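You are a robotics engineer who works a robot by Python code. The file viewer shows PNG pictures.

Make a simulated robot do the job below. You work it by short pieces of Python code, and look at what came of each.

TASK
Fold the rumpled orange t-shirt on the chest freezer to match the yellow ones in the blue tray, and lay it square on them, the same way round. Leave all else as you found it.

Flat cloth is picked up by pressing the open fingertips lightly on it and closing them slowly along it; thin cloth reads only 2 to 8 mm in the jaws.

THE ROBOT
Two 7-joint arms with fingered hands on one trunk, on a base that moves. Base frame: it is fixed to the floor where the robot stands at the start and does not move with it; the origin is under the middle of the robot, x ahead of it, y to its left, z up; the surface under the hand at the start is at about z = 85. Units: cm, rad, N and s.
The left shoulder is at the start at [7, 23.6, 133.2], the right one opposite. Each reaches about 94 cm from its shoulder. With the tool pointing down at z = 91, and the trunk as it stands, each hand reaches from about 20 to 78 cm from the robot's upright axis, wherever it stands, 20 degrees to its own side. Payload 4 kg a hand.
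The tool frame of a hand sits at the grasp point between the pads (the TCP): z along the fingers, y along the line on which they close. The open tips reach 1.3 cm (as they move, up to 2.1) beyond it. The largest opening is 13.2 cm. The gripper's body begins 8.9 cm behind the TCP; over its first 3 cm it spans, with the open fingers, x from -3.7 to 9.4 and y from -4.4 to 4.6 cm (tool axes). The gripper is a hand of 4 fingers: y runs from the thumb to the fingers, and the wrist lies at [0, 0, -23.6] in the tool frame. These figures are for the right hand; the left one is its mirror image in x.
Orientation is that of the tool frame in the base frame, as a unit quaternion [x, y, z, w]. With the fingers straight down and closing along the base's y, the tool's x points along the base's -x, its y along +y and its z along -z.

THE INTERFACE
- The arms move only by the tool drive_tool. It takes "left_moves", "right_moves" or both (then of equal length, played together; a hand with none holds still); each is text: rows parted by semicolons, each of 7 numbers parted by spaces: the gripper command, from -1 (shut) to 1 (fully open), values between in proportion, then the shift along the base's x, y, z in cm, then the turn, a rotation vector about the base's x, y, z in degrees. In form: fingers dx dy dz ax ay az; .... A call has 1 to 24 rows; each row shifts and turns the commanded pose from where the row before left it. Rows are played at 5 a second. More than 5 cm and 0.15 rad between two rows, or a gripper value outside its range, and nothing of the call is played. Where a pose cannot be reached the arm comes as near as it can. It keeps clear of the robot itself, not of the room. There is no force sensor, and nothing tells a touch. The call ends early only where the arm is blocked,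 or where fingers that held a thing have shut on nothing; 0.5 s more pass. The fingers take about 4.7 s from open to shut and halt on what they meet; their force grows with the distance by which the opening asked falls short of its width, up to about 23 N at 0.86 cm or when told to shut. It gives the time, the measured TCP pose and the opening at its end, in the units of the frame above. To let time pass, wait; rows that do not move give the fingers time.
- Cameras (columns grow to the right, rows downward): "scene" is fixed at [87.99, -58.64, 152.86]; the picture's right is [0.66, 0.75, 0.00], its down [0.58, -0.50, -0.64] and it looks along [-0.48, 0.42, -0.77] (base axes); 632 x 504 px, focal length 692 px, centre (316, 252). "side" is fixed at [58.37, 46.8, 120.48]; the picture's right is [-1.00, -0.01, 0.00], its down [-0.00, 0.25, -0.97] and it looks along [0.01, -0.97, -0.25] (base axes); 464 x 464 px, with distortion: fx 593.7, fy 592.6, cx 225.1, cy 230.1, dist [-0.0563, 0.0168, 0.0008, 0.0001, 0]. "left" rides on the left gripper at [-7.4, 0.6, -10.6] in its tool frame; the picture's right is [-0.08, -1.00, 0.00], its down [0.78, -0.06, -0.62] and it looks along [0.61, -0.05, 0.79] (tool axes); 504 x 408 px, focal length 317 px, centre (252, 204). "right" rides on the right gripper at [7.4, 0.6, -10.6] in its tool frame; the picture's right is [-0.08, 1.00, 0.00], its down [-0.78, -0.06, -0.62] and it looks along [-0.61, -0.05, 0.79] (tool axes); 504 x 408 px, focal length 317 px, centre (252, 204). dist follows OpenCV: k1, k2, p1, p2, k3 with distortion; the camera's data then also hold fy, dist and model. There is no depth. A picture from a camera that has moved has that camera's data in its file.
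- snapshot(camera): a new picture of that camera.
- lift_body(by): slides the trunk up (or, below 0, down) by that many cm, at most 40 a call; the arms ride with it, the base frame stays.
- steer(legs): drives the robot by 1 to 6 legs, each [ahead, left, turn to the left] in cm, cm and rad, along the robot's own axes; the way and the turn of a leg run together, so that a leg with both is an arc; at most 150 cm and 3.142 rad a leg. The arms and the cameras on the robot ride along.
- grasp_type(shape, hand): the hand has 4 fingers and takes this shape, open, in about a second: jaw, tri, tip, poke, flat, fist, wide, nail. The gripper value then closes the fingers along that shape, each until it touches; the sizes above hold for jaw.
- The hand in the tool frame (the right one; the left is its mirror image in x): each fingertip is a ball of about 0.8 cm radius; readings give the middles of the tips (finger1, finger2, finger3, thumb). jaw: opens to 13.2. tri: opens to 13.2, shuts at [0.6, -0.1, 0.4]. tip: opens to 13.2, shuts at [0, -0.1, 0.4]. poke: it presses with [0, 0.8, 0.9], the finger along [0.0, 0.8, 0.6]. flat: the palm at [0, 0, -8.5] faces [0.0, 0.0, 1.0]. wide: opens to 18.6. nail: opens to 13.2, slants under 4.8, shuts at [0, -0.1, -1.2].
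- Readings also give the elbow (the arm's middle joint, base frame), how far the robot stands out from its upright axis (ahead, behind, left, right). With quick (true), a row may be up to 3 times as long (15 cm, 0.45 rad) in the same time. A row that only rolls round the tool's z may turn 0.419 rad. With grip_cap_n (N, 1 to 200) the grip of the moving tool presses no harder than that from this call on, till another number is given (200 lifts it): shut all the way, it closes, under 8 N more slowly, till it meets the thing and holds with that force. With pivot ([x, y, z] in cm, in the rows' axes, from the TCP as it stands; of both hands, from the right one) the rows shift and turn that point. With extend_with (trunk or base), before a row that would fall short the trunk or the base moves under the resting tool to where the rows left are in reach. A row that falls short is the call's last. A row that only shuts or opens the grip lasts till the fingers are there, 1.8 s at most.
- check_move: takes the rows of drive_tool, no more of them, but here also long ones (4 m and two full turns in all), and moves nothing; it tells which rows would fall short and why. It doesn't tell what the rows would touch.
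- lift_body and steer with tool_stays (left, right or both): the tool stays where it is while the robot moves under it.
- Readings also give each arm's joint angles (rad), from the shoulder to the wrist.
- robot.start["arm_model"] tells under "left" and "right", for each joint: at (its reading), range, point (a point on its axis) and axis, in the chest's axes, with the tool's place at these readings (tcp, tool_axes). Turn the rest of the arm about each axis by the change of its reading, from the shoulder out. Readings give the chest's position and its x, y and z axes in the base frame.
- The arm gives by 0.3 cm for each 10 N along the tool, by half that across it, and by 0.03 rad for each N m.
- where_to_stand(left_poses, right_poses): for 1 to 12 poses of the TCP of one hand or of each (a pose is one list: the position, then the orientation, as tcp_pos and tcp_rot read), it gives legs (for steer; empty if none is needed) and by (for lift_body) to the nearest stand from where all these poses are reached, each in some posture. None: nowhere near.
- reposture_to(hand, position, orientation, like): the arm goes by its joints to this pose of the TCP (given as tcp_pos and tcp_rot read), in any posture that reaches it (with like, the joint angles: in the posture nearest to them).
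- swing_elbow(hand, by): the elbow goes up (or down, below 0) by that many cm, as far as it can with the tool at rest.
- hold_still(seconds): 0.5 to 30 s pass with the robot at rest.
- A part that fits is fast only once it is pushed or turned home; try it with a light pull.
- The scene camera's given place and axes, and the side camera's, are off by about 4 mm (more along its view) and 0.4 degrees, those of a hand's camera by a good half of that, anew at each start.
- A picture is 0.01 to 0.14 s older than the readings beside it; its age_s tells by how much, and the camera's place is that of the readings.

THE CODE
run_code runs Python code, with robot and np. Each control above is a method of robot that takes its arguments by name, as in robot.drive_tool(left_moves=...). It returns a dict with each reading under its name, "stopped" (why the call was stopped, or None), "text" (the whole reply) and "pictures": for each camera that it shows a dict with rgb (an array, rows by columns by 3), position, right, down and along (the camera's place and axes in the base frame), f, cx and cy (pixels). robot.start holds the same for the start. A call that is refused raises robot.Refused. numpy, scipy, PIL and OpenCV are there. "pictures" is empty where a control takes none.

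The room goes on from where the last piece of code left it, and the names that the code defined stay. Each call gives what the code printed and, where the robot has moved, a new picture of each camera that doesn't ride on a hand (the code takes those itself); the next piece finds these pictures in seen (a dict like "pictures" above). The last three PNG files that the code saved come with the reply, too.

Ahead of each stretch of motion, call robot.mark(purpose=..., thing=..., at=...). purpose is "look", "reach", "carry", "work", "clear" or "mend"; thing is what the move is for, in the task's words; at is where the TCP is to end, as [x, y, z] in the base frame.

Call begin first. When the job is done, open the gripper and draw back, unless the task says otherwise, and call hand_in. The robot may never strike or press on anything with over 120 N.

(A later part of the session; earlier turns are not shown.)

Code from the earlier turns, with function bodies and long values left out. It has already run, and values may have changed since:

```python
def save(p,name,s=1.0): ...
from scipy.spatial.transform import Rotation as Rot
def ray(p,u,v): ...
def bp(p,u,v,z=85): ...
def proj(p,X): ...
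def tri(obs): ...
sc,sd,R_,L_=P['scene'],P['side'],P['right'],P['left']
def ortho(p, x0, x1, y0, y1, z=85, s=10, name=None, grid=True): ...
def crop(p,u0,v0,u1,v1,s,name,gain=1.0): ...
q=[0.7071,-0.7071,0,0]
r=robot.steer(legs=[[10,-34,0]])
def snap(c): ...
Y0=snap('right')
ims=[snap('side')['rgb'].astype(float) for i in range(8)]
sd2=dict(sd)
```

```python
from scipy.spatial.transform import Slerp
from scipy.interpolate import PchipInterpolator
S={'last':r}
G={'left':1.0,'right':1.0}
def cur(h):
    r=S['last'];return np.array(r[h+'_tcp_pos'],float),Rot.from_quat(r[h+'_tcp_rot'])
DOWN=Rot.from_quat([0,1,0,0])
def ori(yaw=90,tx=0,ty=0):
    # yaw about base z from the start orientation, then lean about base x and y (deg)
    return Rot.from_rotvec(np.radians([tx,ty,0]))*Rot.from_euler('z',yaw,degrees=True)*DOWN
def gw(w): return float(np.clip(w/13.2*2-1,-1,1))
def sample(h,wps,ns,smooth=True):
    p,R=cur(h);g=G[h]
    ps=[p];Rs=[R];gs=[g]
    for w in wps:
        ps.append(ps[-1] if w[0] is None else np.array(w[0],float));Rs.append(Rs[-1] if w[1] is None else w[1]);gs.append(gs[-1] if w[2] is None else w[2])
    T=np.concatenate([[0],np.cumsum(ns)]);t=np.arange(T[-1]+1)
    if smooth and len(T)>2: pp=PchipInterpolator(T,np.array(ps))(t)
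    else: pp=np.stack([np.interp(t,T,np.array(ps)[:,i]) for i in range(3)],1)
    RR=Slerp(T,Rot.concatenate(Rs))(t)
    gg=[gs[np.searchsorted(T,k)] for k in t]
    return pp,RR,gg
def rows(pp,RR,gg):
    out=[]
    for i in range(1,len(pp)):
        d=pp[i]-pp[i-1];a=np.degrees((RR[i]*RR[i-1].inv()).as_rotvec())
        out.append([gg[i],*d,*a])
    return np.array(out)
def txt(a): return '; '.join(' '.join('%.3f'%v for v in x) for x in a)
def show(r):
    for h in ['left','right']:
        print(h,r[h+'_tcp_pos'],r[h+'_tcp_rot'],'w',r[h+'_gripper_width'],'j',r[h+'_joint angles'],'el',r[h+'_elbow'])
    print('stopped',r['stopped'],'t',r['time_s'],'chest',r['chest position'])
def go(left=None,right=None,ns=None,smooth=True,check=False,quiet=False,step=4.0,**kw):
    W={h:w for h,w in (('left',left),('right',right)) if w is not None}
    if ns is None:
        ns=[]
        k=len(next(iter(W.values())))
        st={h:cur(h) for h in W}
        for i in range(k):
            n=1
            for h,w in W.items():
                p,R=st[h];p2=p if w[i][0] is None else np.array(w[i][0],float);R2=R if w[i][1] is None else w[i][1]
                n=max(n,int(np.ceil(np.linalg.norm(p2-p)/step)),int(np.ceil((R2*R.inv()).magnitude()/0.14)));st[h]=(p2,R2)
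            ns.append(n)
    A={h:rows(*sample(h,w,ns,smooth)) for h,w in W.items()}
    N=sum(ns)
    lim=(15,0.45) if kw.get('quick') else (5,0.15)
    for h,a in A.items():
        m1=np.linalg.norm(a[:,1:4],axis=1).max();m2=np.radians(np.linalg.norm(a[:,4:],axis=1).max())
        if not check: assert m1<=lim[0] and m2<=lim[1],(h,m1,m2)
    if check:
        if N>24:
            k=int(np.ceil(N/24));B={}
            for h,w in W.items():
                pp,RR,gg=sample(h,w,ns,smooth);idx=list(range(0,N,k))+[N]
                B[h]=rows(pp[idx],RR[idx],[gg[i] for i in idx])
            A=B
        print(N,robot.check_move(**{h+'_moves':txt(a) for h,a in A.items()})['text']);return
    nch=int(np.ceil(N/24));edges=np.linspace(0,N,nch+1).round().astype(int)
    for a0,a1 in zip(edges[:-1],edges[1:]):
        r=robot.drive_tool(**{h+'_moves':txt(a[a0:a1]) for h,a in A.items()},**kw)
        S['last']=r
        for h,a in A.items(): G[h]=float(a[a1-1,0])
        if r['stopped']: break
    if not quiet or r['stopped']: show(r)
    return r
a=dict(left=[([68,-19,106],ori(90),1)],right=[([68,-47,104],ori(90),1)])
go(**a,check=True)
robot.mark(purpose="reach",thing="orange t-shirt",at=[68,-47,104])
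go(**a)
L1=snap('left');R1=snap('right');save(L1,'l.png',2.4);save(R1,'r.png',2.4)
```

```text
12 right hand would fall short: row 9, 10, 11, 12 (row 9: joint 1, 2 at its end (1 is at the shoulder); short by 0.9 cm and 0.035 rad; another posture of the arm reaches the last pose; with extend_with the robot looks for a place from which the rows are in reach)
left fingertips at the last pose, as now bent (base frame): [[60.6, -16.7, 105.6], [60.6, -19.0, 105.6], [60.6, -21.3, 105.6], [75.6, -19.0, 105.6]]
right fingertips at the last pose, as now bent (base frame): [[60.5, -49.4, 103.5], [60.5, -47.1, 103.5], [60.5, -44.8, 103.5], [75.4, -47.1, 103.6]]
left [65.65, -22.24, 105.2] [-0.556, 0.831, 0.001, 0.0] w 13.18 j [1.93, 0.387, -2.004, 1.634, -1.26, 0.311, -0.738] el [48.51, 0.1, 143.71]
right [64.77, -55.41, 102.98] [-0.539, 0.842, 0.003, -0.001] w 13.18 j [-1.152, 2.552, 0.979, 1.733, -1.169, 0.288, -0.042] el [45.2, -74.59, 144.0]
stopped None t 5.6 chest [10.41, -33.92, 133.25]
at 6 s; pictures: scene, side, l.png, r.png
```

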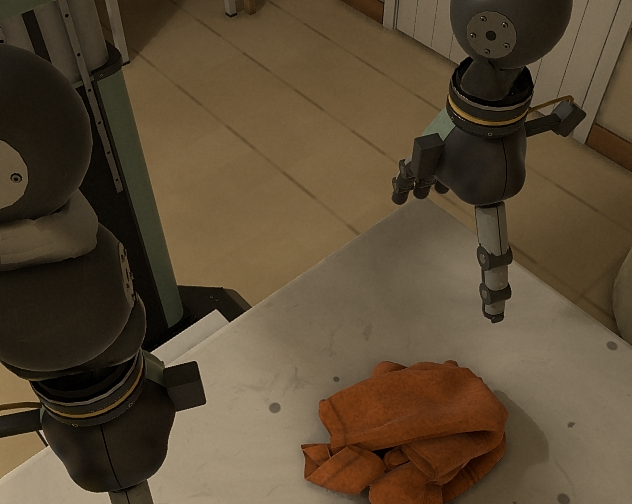

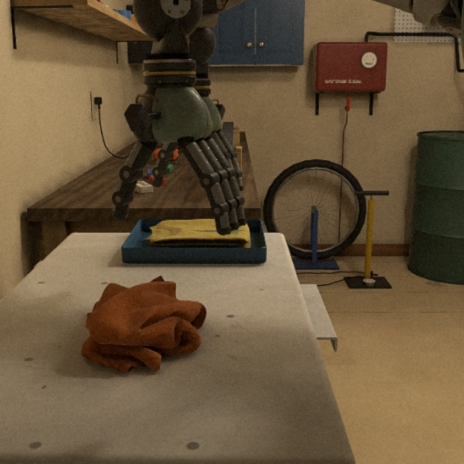

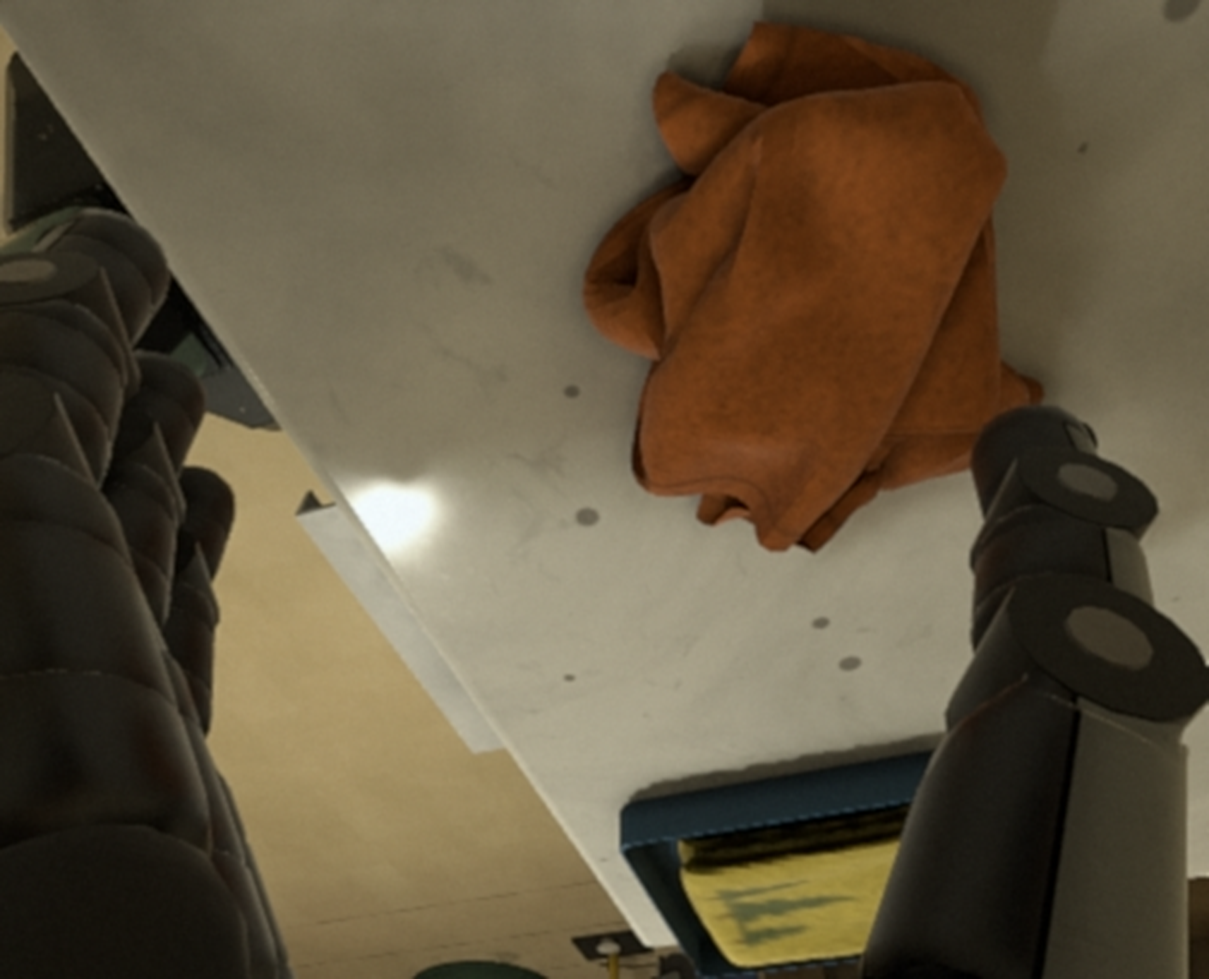

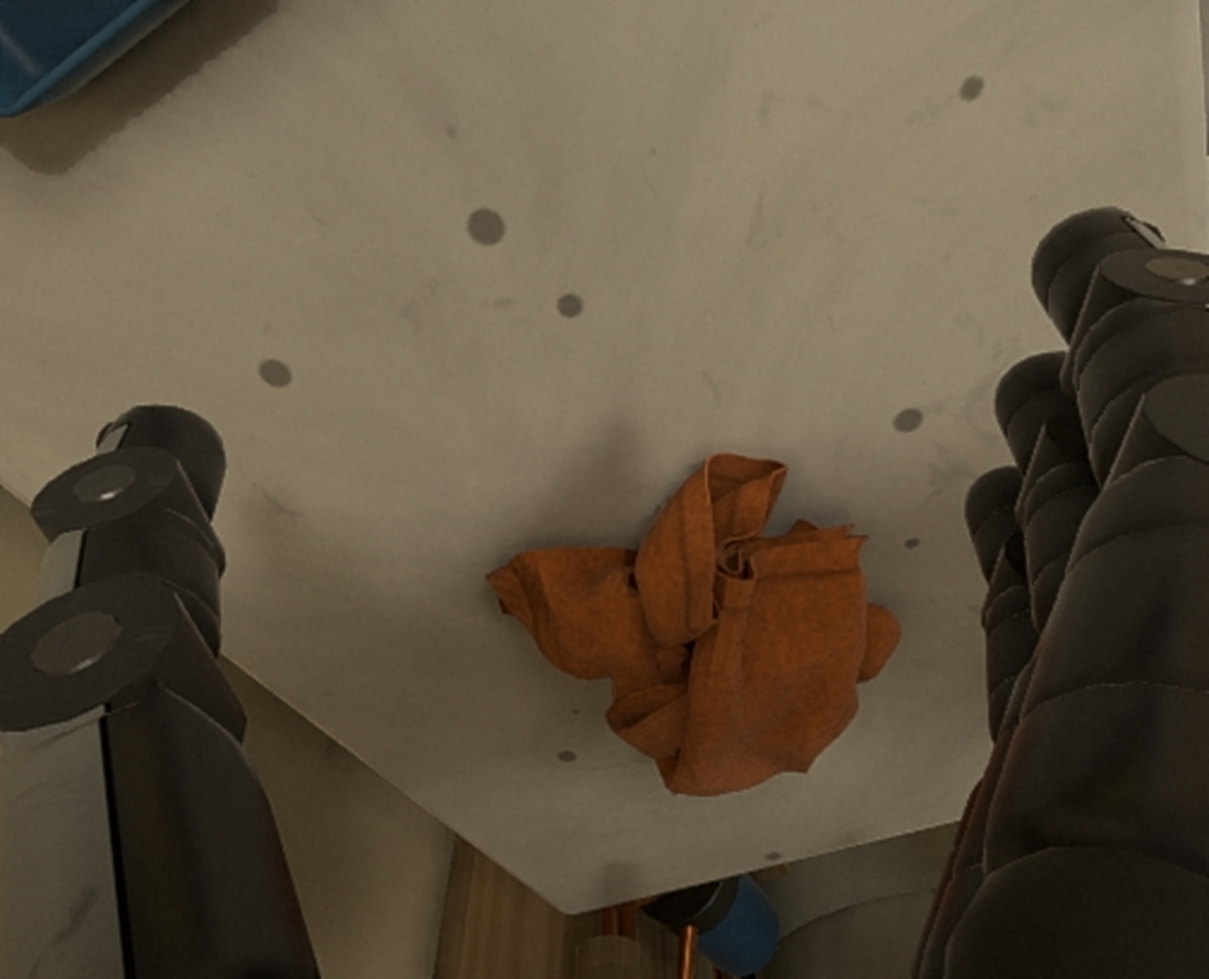

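```python
AM=robot.start['arm_model']
def fk(h,q,chest=None,allp=False):
    m=AM[h];R=np.eye(3);t=np.zeros(3);pts=[]
    for i in range(7):
        ax=np.array(m['axis'][i]);ax=ax/np.linalg.norm(ax);p=np.array(m['point'][i])
        pts.append(R@p+t)
        Ri=Rot.from_rotvec(ax*(q[i]-m['at'][i])).as_matrix()
        t=t+R@(p-Ri@p);R=R@Ri
    c=np.array(S['last']['chest position']) if chest is None else np.array(chest)
    C=np.array(S['last']['chest axes']).T
    pos=C@(R@np.array(m['tcp'])+t)+c;RR=C@R@np.array(m['tool_axes']).T
    if allp: return pos,RR,[C@p+c for p in pts]
    return pos,RR
for h in ['left','right']:
    print(fk(h,S['last'][h+'_joint angles']),cur(h)[1].as_matrix())
from scipy.optimize import least_squares
def ik(h,pos,R,q0,chest=None,w=0.02):
    rg=np.array(AM[h]['range']);lo,hi=rg[:,0]+0.03,rg[:,1]-0.03
    q0=np.clip(q0,lo+1e-3,hi-1e-3)
    def f(q):
        p,RR=fk(h,q,chest)
        return np.concatenate([(p-pos)/10,Rot.from_matrix(RR@R.as_matrix().T).as_rotvec()*2,w*(q-q0)])
    s=least_squares(f,q0,bounds=(lo,hi));e=f(s.x)
    return s.x,np.linalg.norm(e[:3])*10,np.linalg.norm(e[3:6])/2
rng=np.random.default_rng(0)
rg=np.array(AM['right']['range'])
for i in range(14):
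    q,e1,e2=ik('right',np.array([66,-44,102]),ori(90),rng.uniform(rg[:,0],rg[:,1]),w=0.003)
    if e1<0.3 and e2<0.02: print(q,fk('right',q,allp=True)[2][3])
crop(R1,195,175,385,340,6,'a.png',1.7)
crop(L1,235,0,445,240,4.5,'b.png',1.7)
```

```text
(array([ 65.19, -22.1 , 105.37]), array([[-0.38, -0.92,  0.  ],
       [-0.92,  0.38,  0.  ],
       [-0.  , -0.  , -1.  ]])) [[-0.38 -0.92 -0.  ]
 [-0.92  0.38  0.  ]
 [-0.    0.   -1.  ]]
(array([ 64.42, -55.23, 103.3 ]), array([[-0.42, -0.91, -0.  ],
       [-0.91,  0.42,  0.  ],
       [-0.  ,  0.  , -1.  ]])) [[-0.42 -0.91 -0.  ]
 [-0.91  0.42  0.  ]
 [-0.    0.01 -1.  ]]
[ 1.69  0.38 -1.76  1.51 -1.44  0.12 -0.44] [ 50.14 -67.22 136.77]
[ 1.69  0.38 -1.76  1.51 -1.44  0.12 -0.44] [ 50.14 -67.22 136.77]
[ 1.69  0.38 -1.76  1.51 -1.44  0.12 -0.44] [ 50.14 -67.22 136.77]
[ 1.69  0.38 -1.76  1.51 -1.44  0.12 -0.44] [ 50.14 -67.22 136.77]
at 6 s; pictures: a.png, b.png
```

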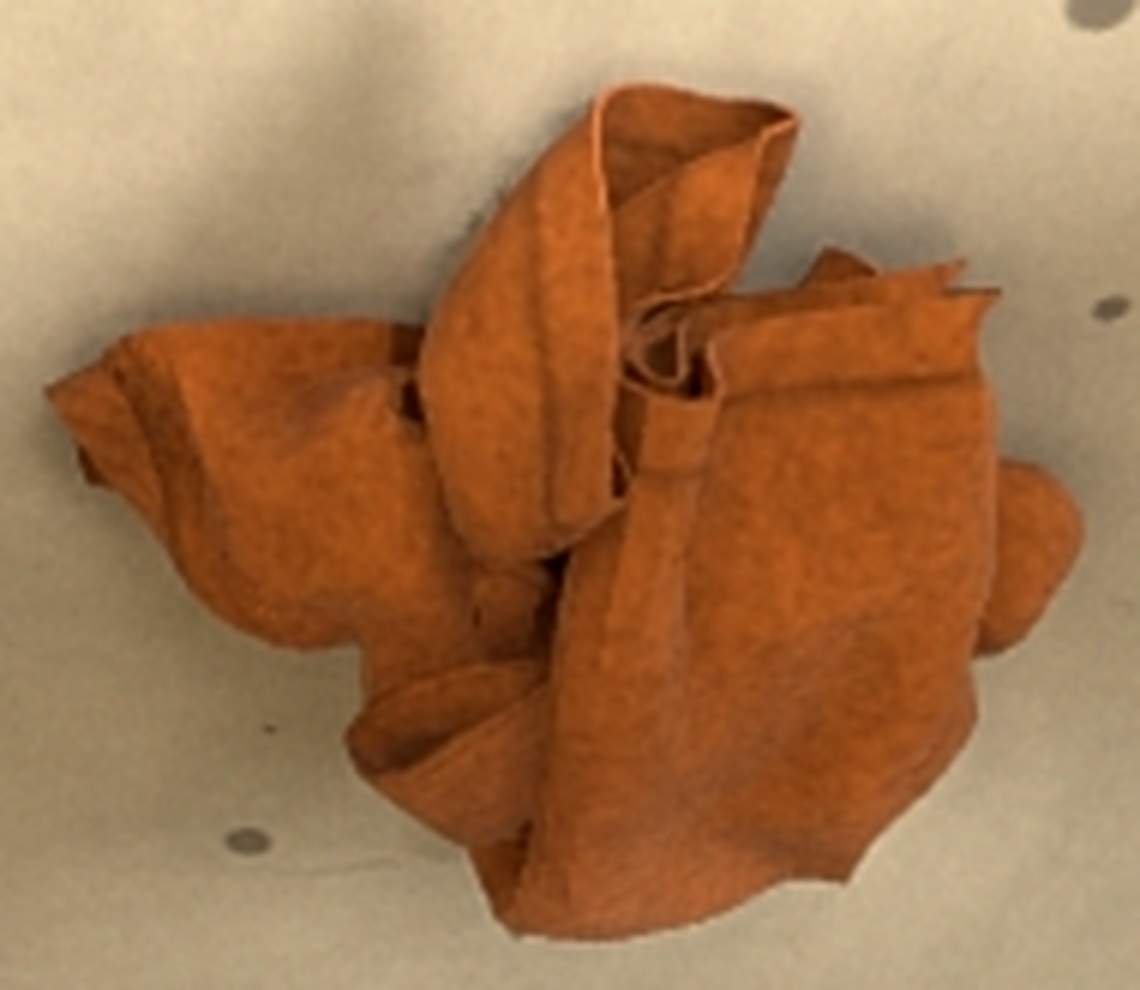

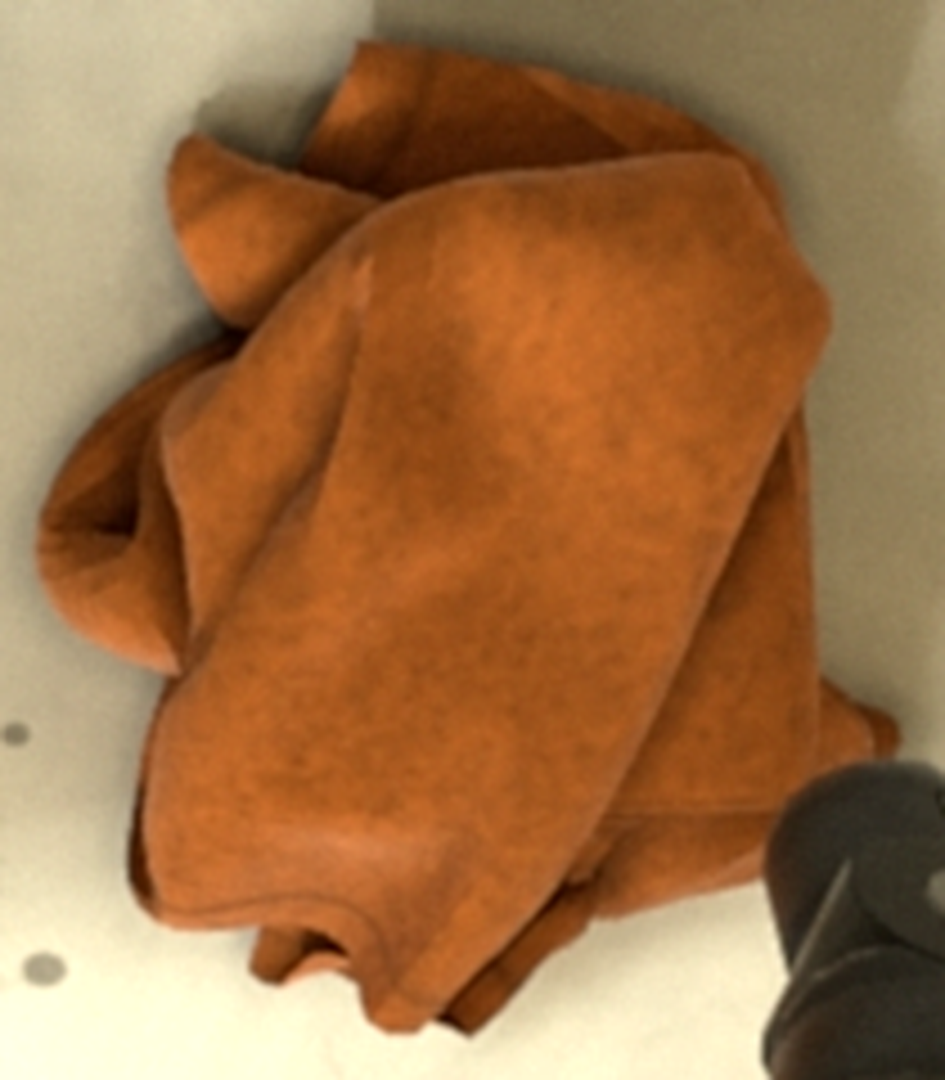

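```python
def ca(u,v): return (R1,195+u/6-.5,175+v/6-.5)
def cb(u,v): return (L1,235+u/4.5-.5,v/4.5-.5)
def cs(u,v): return (sc,285+u/5-.5,345+v/5-.5)
def cr(u,v): return (R_,260+u/6-.5,210+v/6-.5)
print('A edge',tri([ca(680,397),cs(230,488),cr(305,495),cb(395,1030)]))
print('A hemline',tri([ca(668,470),cs(302,475),cr(380,533)]))
print('A side1',tri([ca(717,400),cs(228,458),cr(330,472)]))
print('A side2',tri([ca(645,393),cs(232,520),cr(283,512)]))
print('low tip',tri([ca(622,497),cs(313,503),cr(345,612)]))
print('low loop1',tri([ca(600,95),cs(102,675),cr(113,270)]))
print('low loop2',tri([ca(795,118),cs(82,498),cr(212,160)]))
print('hem fold',tri([ca(995,292),cs(175,285),cr(545,80)]))
print('sleeve',tri([ca(350,745),cs(742,665),cr(555,822)]))
print('collar',tri([ca(48,390),cr(178,686),cb(895,745)]))
```

```text
A edge (array([ 67.52, -38.98,  90.55]), [0.26, 0.14, 0.25, 0.53])
A hemline (array([ 68.15, -37.62,  90.65]), [0.04, 0.05, 0.03])
A side1 (array([ 66.85, -38.42,  90.3 ]), [0.05, 0.05, 0.04])
A side2 (array([ 67.84, -39.2 ,  90.33]), [0.05, 0.04, 0.03])
low tip (array([ 68.93, -38.27,  91.56]), [0.15, 0.11, 0.1])
low loop1 (array([ 66.93, -41.75,  85.29]), [0.06, 0.04, 0.03])
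low loop2 (array([ 63.94, -39.8 ,  85.63]), [0.05, 0.1, 0.13])
hem fold (array([ 61.86, -34.79,  86.37]), [0.23, 0.53, 0.39])
sleeve (array([ 76.38, -34.17,  91.44]), [0.13, 0.21, 0.33])
collar (array([ 81.42, -39.92,  84.57]), [0.86, 0.9, 0.63])
at 6 s; pictures: none, as the robot has not moved
```

```python
def best(h,pos,R,chest=None,q0=None):
    rg=np.array(AM[h]['range']);mid=rg.mean(1);half=(rg[:,1]-rg[:,0])/2
    if q0 is None: q0=np.array([1.7,0.4,-1.8,1.5,-1.1,0.2,0])
    def f(q):
        p,RR=fk(h,q,chest)
        return np.concatenate([(p-np.array(pos))/2,Rot.from_matrix(RR@R.as_matrix().T).as_rotvec()*15,0.05*((q-mid)/half)**3])
    s=least_squares(f,q0,bounds=(rg[:,0],rg[:,1]));e=f(s.x);q=s.x
    return q,round(np.linalg.norm(e[:3])*2,2),round(float(np.min(np.minimum(q-rg[:,0],rg[:,1]-q))),2)
for cz in [133,145]:
    ch=[10.4,-33.9,cz];print(cz)
    for pos,R in [([68,-38,90],ori(90)),([68,-50,110],ori(90)),([50,-50,120],ori(90)),([50,-50,125],ori(90,45)),([40,-50,120],ori(90,45)),([40,-50,120],ori(90,0,-45)),([90,-50,86],ori(90)),([90,-50,86],ori(90,0,-30)),([92,-50,86],ori(90,0,-45)),([50,-20,86],ori(0)),([88,-20,86],ori(0)),([50,-56,86],ori(0))]:
        print(pos,R.apply([0,0,1]),*best('right',pos,R,ch))
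```

```text
133
[68, -38, 90] [ 0.  0. -1.] [ 1.6   0.11 -2.05  1.24 -1.13  0.18 -0.41] 0.0 0.34
[68, -50, 110] [ 0.  0. -1.] [ 2.12  0.38 -2.21  1.57 -1.16  0.51 -0.45] 0.0 0.31
[50, -50, 120] [ 0.  0. -1.] [ 2.5   0.63 -2.05  2.23 -1.21  0.64 -0.04] 0.0 0.25
[50, -50, 125] [ 0.    0.71 -0.71] [ 1.94  1.32 -1.47  2.24 -1.07  0.74 -0.26] 0.0 0.28
[40, -50, 120] [ 0.    0.71 -0.71] [ 0.58  1.18  0.08  2.51 -1.47  0.7  -0.24] 1.39 0.0
[40, -50, 120] [ 0.71  0.   -0.71] [ 2.53  0.21 -1.57  2.51 -1.47  0.4   0.73] 10.54 0.0
[90, -50, 86] [ 0.  0. -1.] [ 1.4  -0.07 -2.57  0.29 -0.76  0.75 -0.7 ] 5.03 0.0
[90, -50, 86] [ 0.5   0.   -0.87] [ 1.11  0.21 -1.16  0.64 -0.75 -0.56 -1.61] 0.0 0.6
[92, -50, 86] [ 0.71  0.   -0.71] [ 1.03  0.33 -1.33  0.87 -0.38 -0.58 -1.59] 0.0 0.73
[50, -20, 86] [ 0.  0. -1.] [ 1.46 -0.25 -1.97  1.39 -1.19 -0.04  1.64] 0.0 0.16
[88, -20, 86] [ 0.  0. -1.] [ 1.42 -0.4  -2.57  0.36 -0.66  0.66  1.28] 9.16 0.0
[50, -56, 86] [ 0.  0. -1.] [ 1.48  0.81 -2.01  2.04 -1.14 -0.28  1.18] 0.0 0.33
145
[68, -38, 90] [ 0.  0. -1.] [ 1.25  0.04 -1.86  0.86 -1.14 -0.05 -0.72] 0.0 0.33
[68, -50, 110] [ 0.  0. -1.] [ 1.83  0.41 -2.12  1.51 -1.14  0.26 -0.48] 0.0 0.33
[50, -50, 120] [ 0.  0. -1.] [ 2.19  0.64 -2.09  2.29 -1.16  0.29  0.01] 0.0 0.23
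[50, -50, 125] [ 0.    0.71 -0.71] [ 1.5   1.36 -1.39  2.27 -0.98  0.5  -0.46] 0.0 0.24
[40, -50, 120] [ 0.    0.71 -0.71] [ 1.98  1.58 -2.09  2.51 -0.85  0.38 -0.55] 0.81 0.0
[40, -50, 120] [ 0.71  0.   -0.71] [ 2.14 -0.4  -2.06  2.51 -1.47 -0.2   1.37] 10.56 0.0
[90, -50, 86] [ 0.  0. -1.] [ 1.22 -0.07 -2.57  0.23 -0.58  0.62 -0.63] 7.95 0.0
[90, -50, 86] [ 0.5   0.   -0.87] [ 0.91 -0.08 -0.2   0.18 -0.   -0.56 -2.93] 1.69 0.07
[92, -50, 86] [ 0.71  0.   -0.71] [ 0.87 -0.05 -0.57  0.18 -0.   -0.26 -2.57] 1.59 0.14
[50, -20, 86] [ 0.  0. -1.] [ 0.98 -0.23 -1.71  0.97 -1.23 -0.47  1.16] 0.0 0.17
[88, -20, 86] [ 0.  0. -1.] [ 1.21 -0.4  -2.57  0.25 -0.6   0.51  1.23] 12.4 0.0
[50, -56, 86] [ 0.  0. -1.] [ 1.03  0.77 -1.75  1.73 -1.05 -0.47  0.88] 0.0 0.41
at 6 s; pictures: none, as the robot has not moved
```

```python
tp=[68,-53,100];tR=ori(90)
q,e,m=best('right',tp,tR);print(q,e,m)
robot.mark(purpose="reach",thing="orange t-shirt",at=tp)
r=robot.reposture_to(hand='right',position=tp,orientation=list(tR.as_quat()),like=list(q));S['last']=r;show(r)
def ok(**a):
    import io,contextlib
    b=io.StringIO()
    with contextlib.redirect_stdout(b): go(**a,check=True)
    t=b.getvalue()
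    if 'every row is in reach' not in t: print(t);return False
    return True
def mv(purpose,thing='orange t-shirt',**a):
    c={k:v for k,v in a.items() if k in('left','right','ns','smooth','step')}
    assert ok(**c)
    w=a.get('right') or a.get('left');h='right' if a.get('right') else 'left'
    at=[x[0] for x in w if x[0] is not None];at=at[-1] if at else cur(h)[0]
    robot.mark(purpose=purpose,thing=thing,at=[round(float(v),1) for v in at])
    return go(**a)
R2=snap('right');save(R2,'r.png',2.4)
```

```text
[ 1.88  0.48 -2.14  1.54 -1.15  0.28 -0.52] 0.0 0.32
left [65.67, -22.23, 105.2] [-0.556, 0.831, 0.001, 0.0] w 13.18 j [1.937, 0.386, -2.012, 1.635, -1.253, 0.316, -0.735] el [48.49, 0.11, 143.91]
right [68.05, -53.01, 100.03] [-0.706, 0.708, 0.001, -0.001] w 13.18 j [1.859, 0.494, -2.096, 1.555, -1.189, 0.26, -0.525] el [47.8, -71.5, 140.79]
stopped None t 12.5 chest [10.45, -33.89, 133.21]
at 13 s; pictures: scene, side, r.png
```

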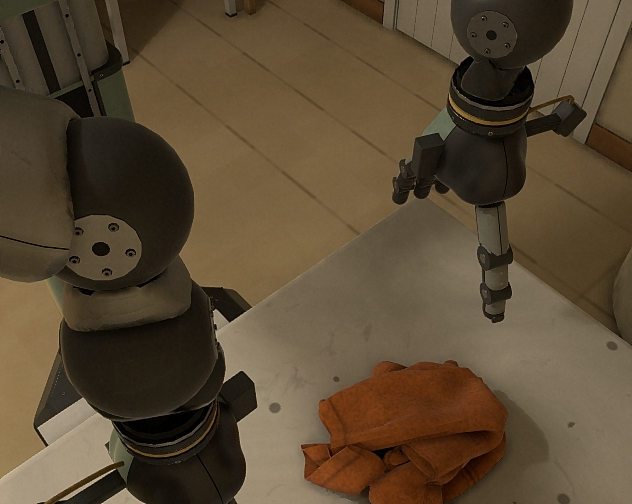

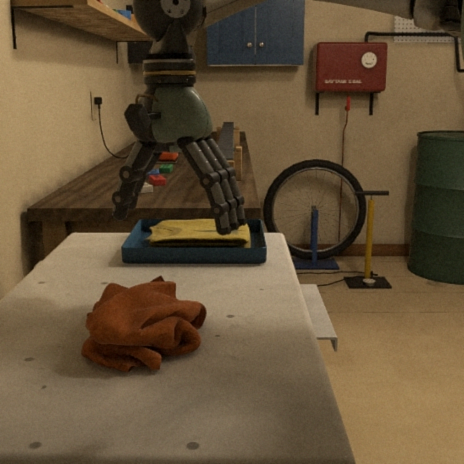

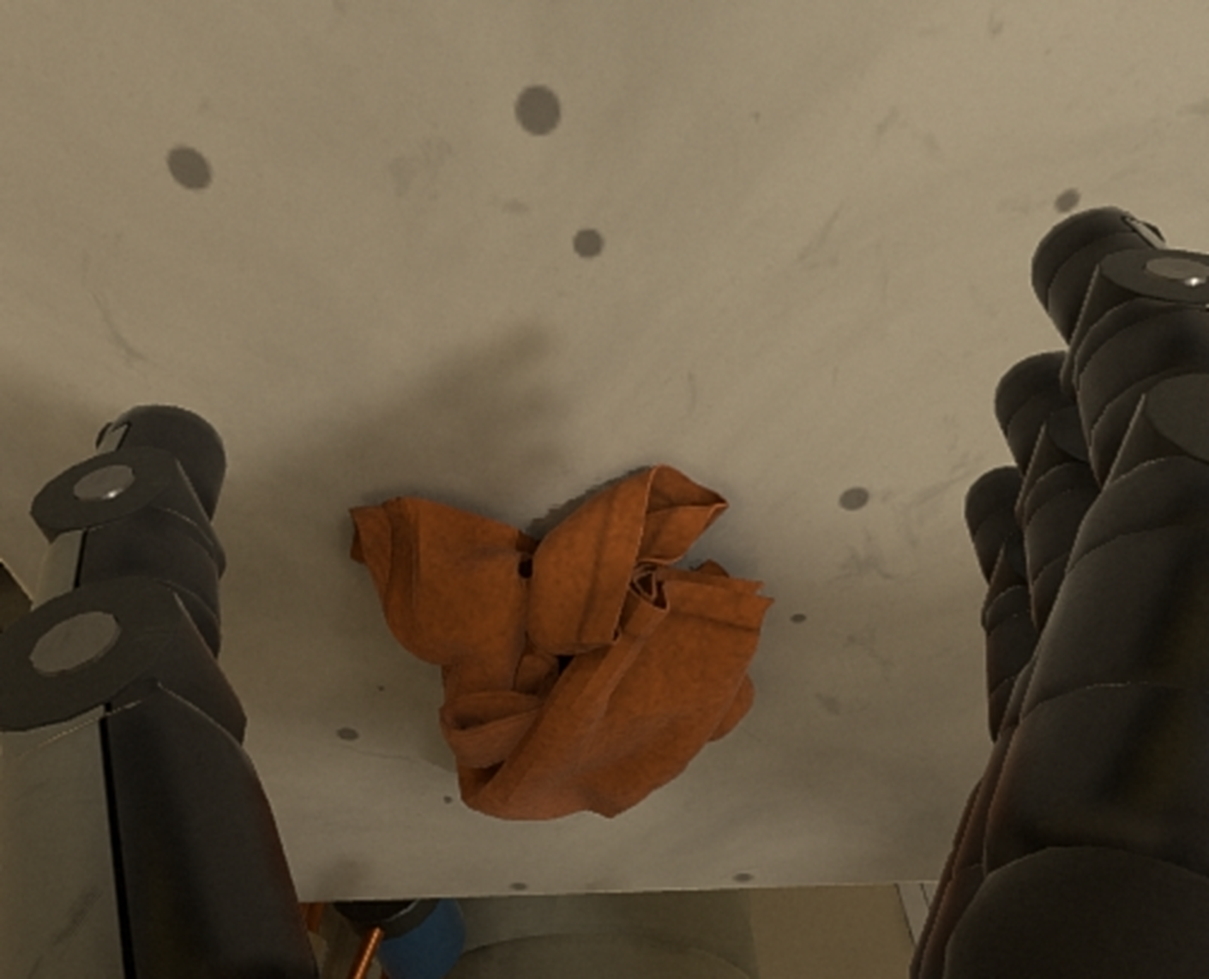

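```python
mv('reach',left=[([69,-35,97.5],ori(65),gw(4.0))],ns=[6])
L2=snap('left');save(L2,'l.png',2.4)
R2=snap('right');crop(R2,200,180,340,350,6,'r.png',1.7)
print(S['last']['left_fingertips'])
```

```text
left [68.96, -35.02, 97.58] [-0.537, 0.843, -0.001, -0.003] w 5.12 j [1.745, -0.005, -2.044, 1.197, -1.182, 0.333, -0.778] el [51.4, -13.4, 137.81]
right [68.02, -52.99, 100.01] [-0.706, 0.708, 0.002, -0.001] w 13.18 j [1.859, 0.494, -2.094, 1.557, -1.189, 0.258, -0.524] el [47.79, -71.6, 140.8]
stopped None t 14.3 chest [10.46, -33.93, 133.21]
[[-2.34, 2.98, 0.62], [0.03, 2.95, 0.59], [2.26, 3.03, 0.66], [0.03, -3.84, 0.44]]
at 14 s; pictures: scene, side, l.png, r.png
```

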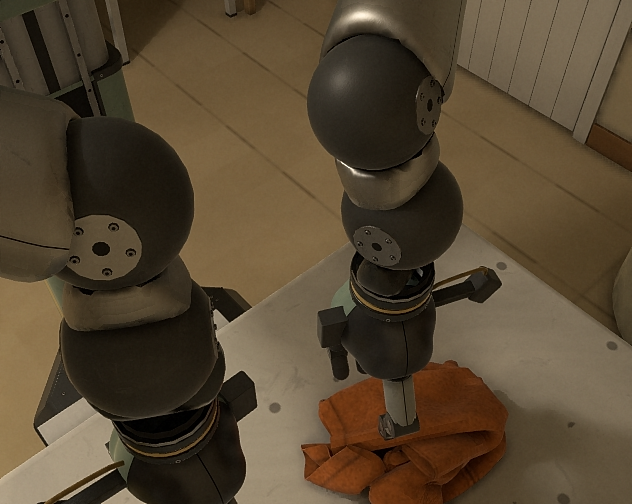

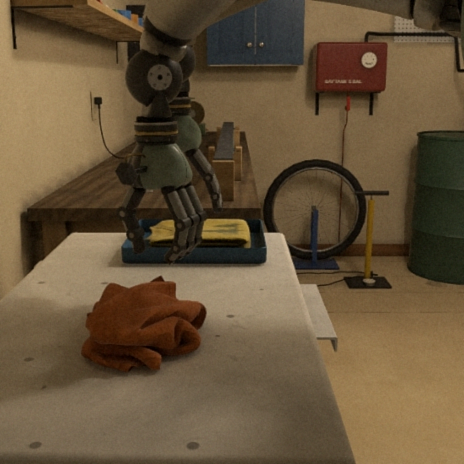

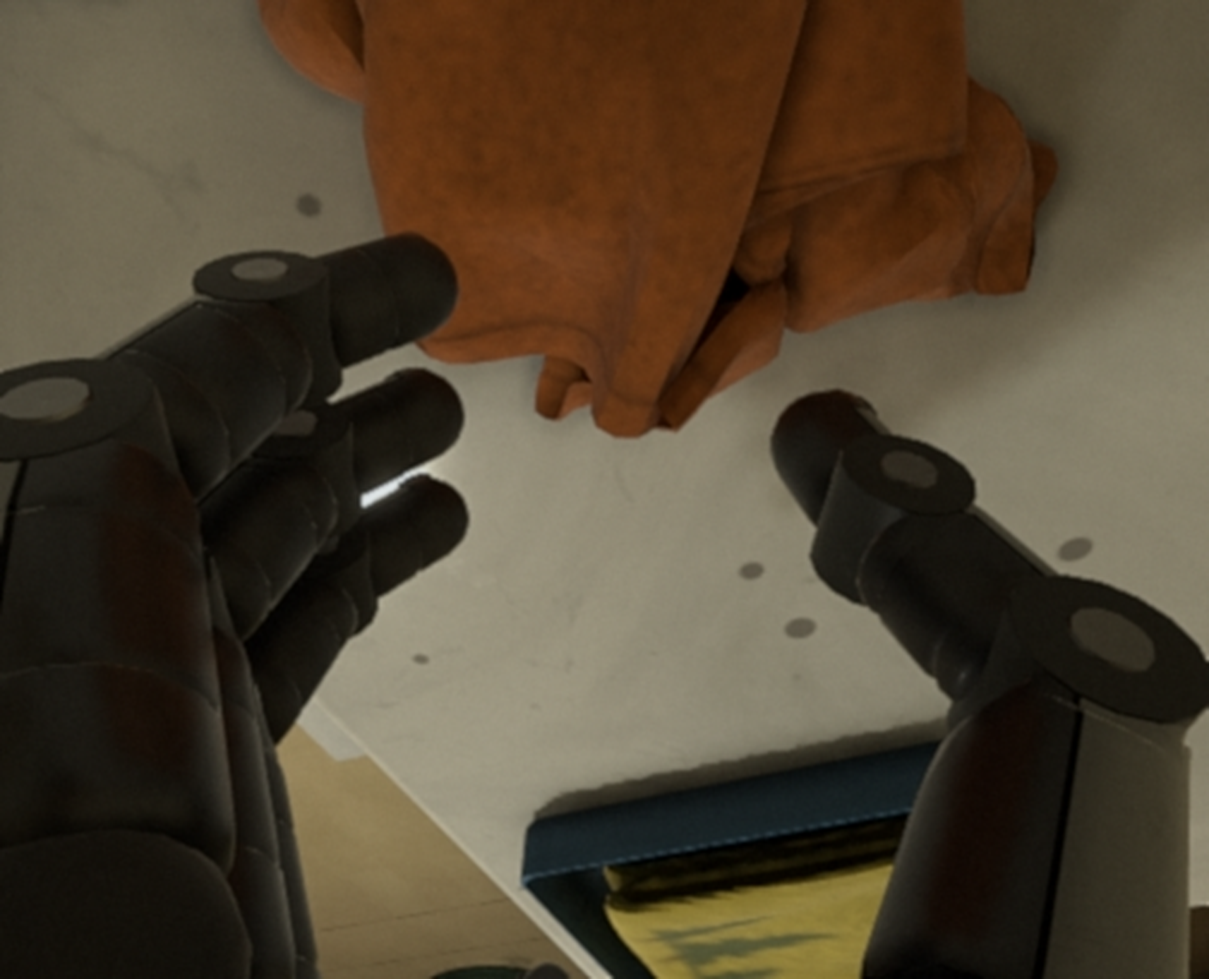

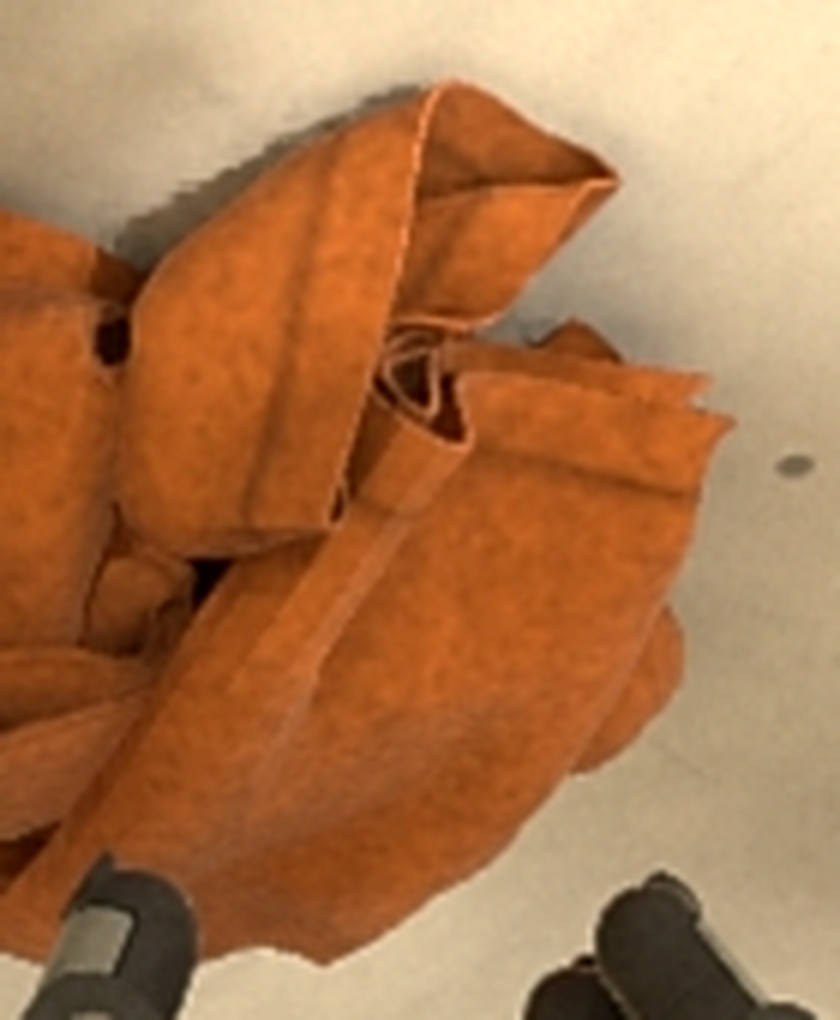

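```python
def snapn(c,n=5):
    ps=[snap(c) for i in range(n)];p=dict(ps[0]);p['rgb']=np.mean([q['rgb'].astype(float) for q in ps],0).astype(np.uint8);return p
L2=snapn('left');R2=snapn('right');sc2=snapn('scene')
crop(L2,300,0,460,150,6,'a.png',2.2)
crop(R2,135,190,255,345,7,'b.png',1.9)
crop(sc2,355,430,515,504,7,'c.png',1.9)
for x in [78,80,82,84]:
    for u,v in [(88,3),(157,38)]:
        d=ray(sd,u,v);o=sd['position'];print(x,o+d*(x-o[0])/d[0],end='')
    print()
for x in [98,100,102]:
    for u,v in [(13,8),(117,42)]:
        d=ray(sd,u,v);o=sd['position'];print(x,o+d*(x-o[0])/d[0],end='')
    print()
```

```text
78 [ 78.   -37.25 130.84]78 [  78.   -111.93  131.3 ]
80 [ 80.   -45.81 131.9 ]80 [  80.  -128.1  132.4]
82 [ 82.   -54.37 132.95]82 [  82.   -144.27  133.5 ]
84 [ 84.   -62.94 134.01]84 [  84.   -160.44  134.6 ]
98 [ 98.   -64.43 133.51]98 [  98.   -162.89  133.54]
100 [100.   -70.04 134.16]100 [ 100.   -173.47  134.19]
102 [102.   -75.65 134.82]102 [ 102.   -184.05  134.85]
at 14 s; pictures: a.png, b.png, c.png
```

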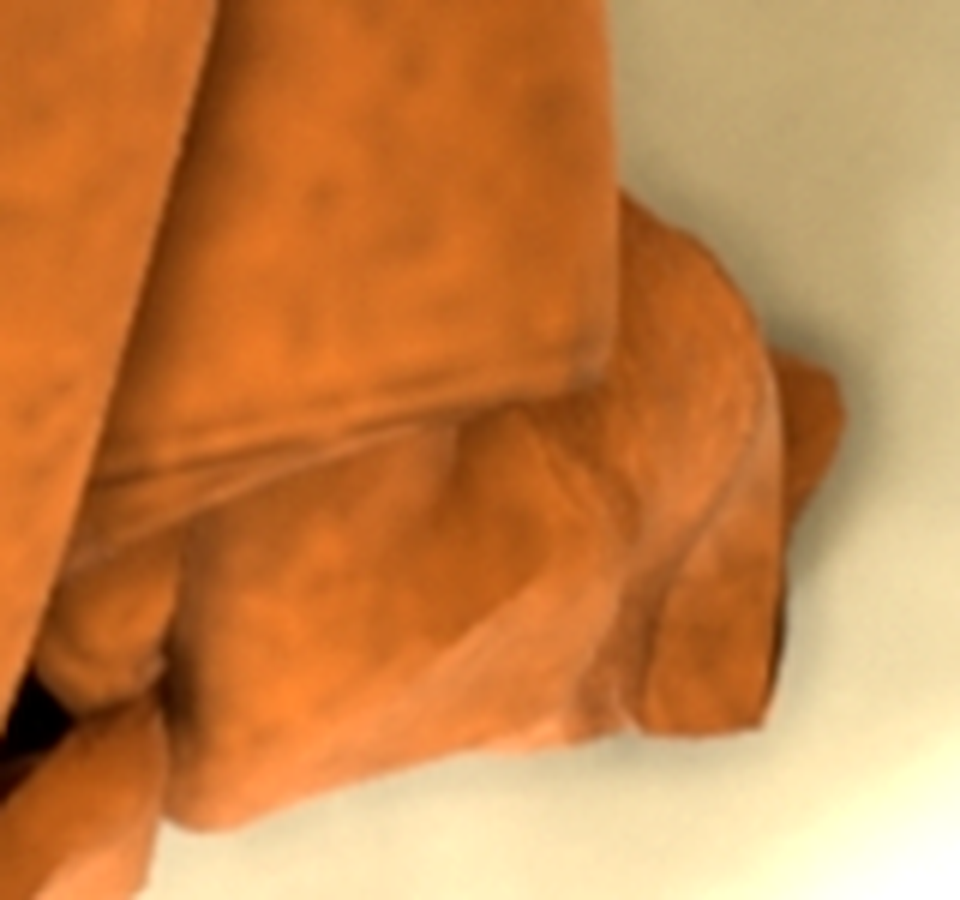

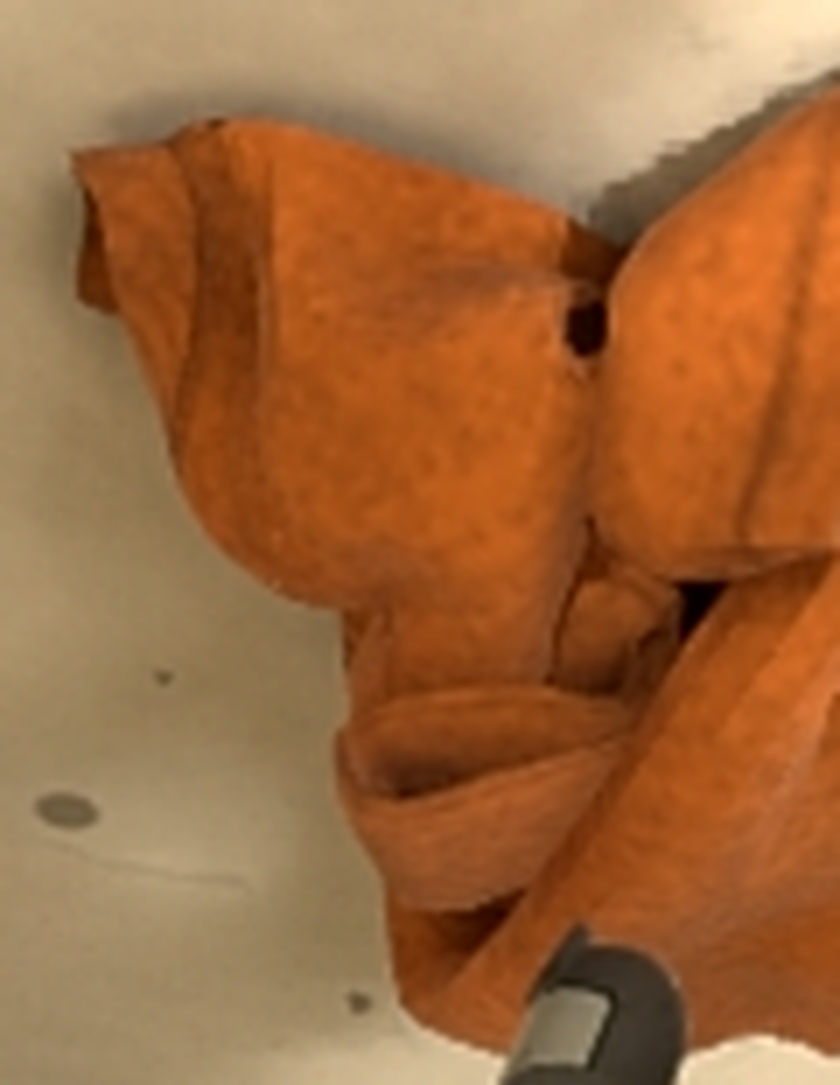

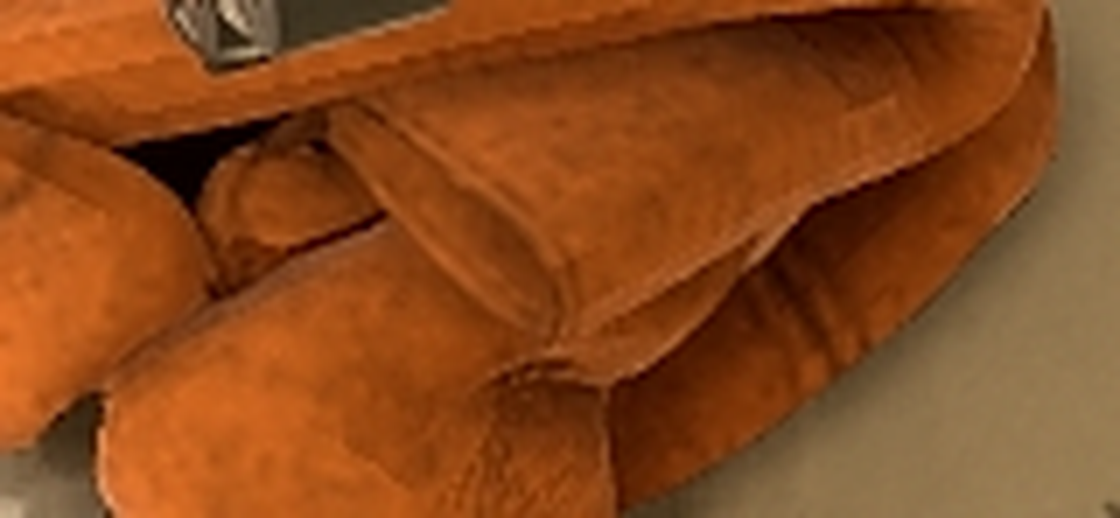

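```python
mv('reach',left=[([67,-27,101],ori(72),gw(4.0)),([66,-17,104],ori(85),gw(4.0))],right=[([70,-50,100],ori(55),gw(4.5)),([74,-41,97],ori(5),gw(4.5))],ns=[5,7])
R3=snapn('right');save(R3,'r.png',2.4)
L3=snapn('left');save(L3,'l.png',2.4)
print(S['last']['right_fingertips'],S['last']['left_fingertips'])
```

```text
left [66.05, -17.01, 103.94] [-0.676, 0.737, -0.001, 0.001] w 4.0 j [1.95, 0.497, -2.063, 1.669, -1.232, 0.295, -0.517] el [47.1, 3.7, 143.22]
right [74.01, -40.95, 97.06] [-0.045, 0.999, -0.001, -0.001] w 4.59 j [1.7, 0.096, -2.03, 1.045, -1.241, 0.33, 0.885] el [51.61, -58.0, 136.0]
stopped None t 17.6 chest [10.46, -33.87, 132.81]
[[2.31, 3.17, 0.51], [-0.02, 3.07, 0.48], [-2.28, 3.1, 0.48], [0.06, -3.18, 0.23]] [[-2.28, 2.82, 0.53], [0.02, 2.73, 0.56], [2.35, 2.77, 0.51], [-0.06, -3.02, 0.28]]
at 18 s; pictures: scene, side, r.png, l.png
```

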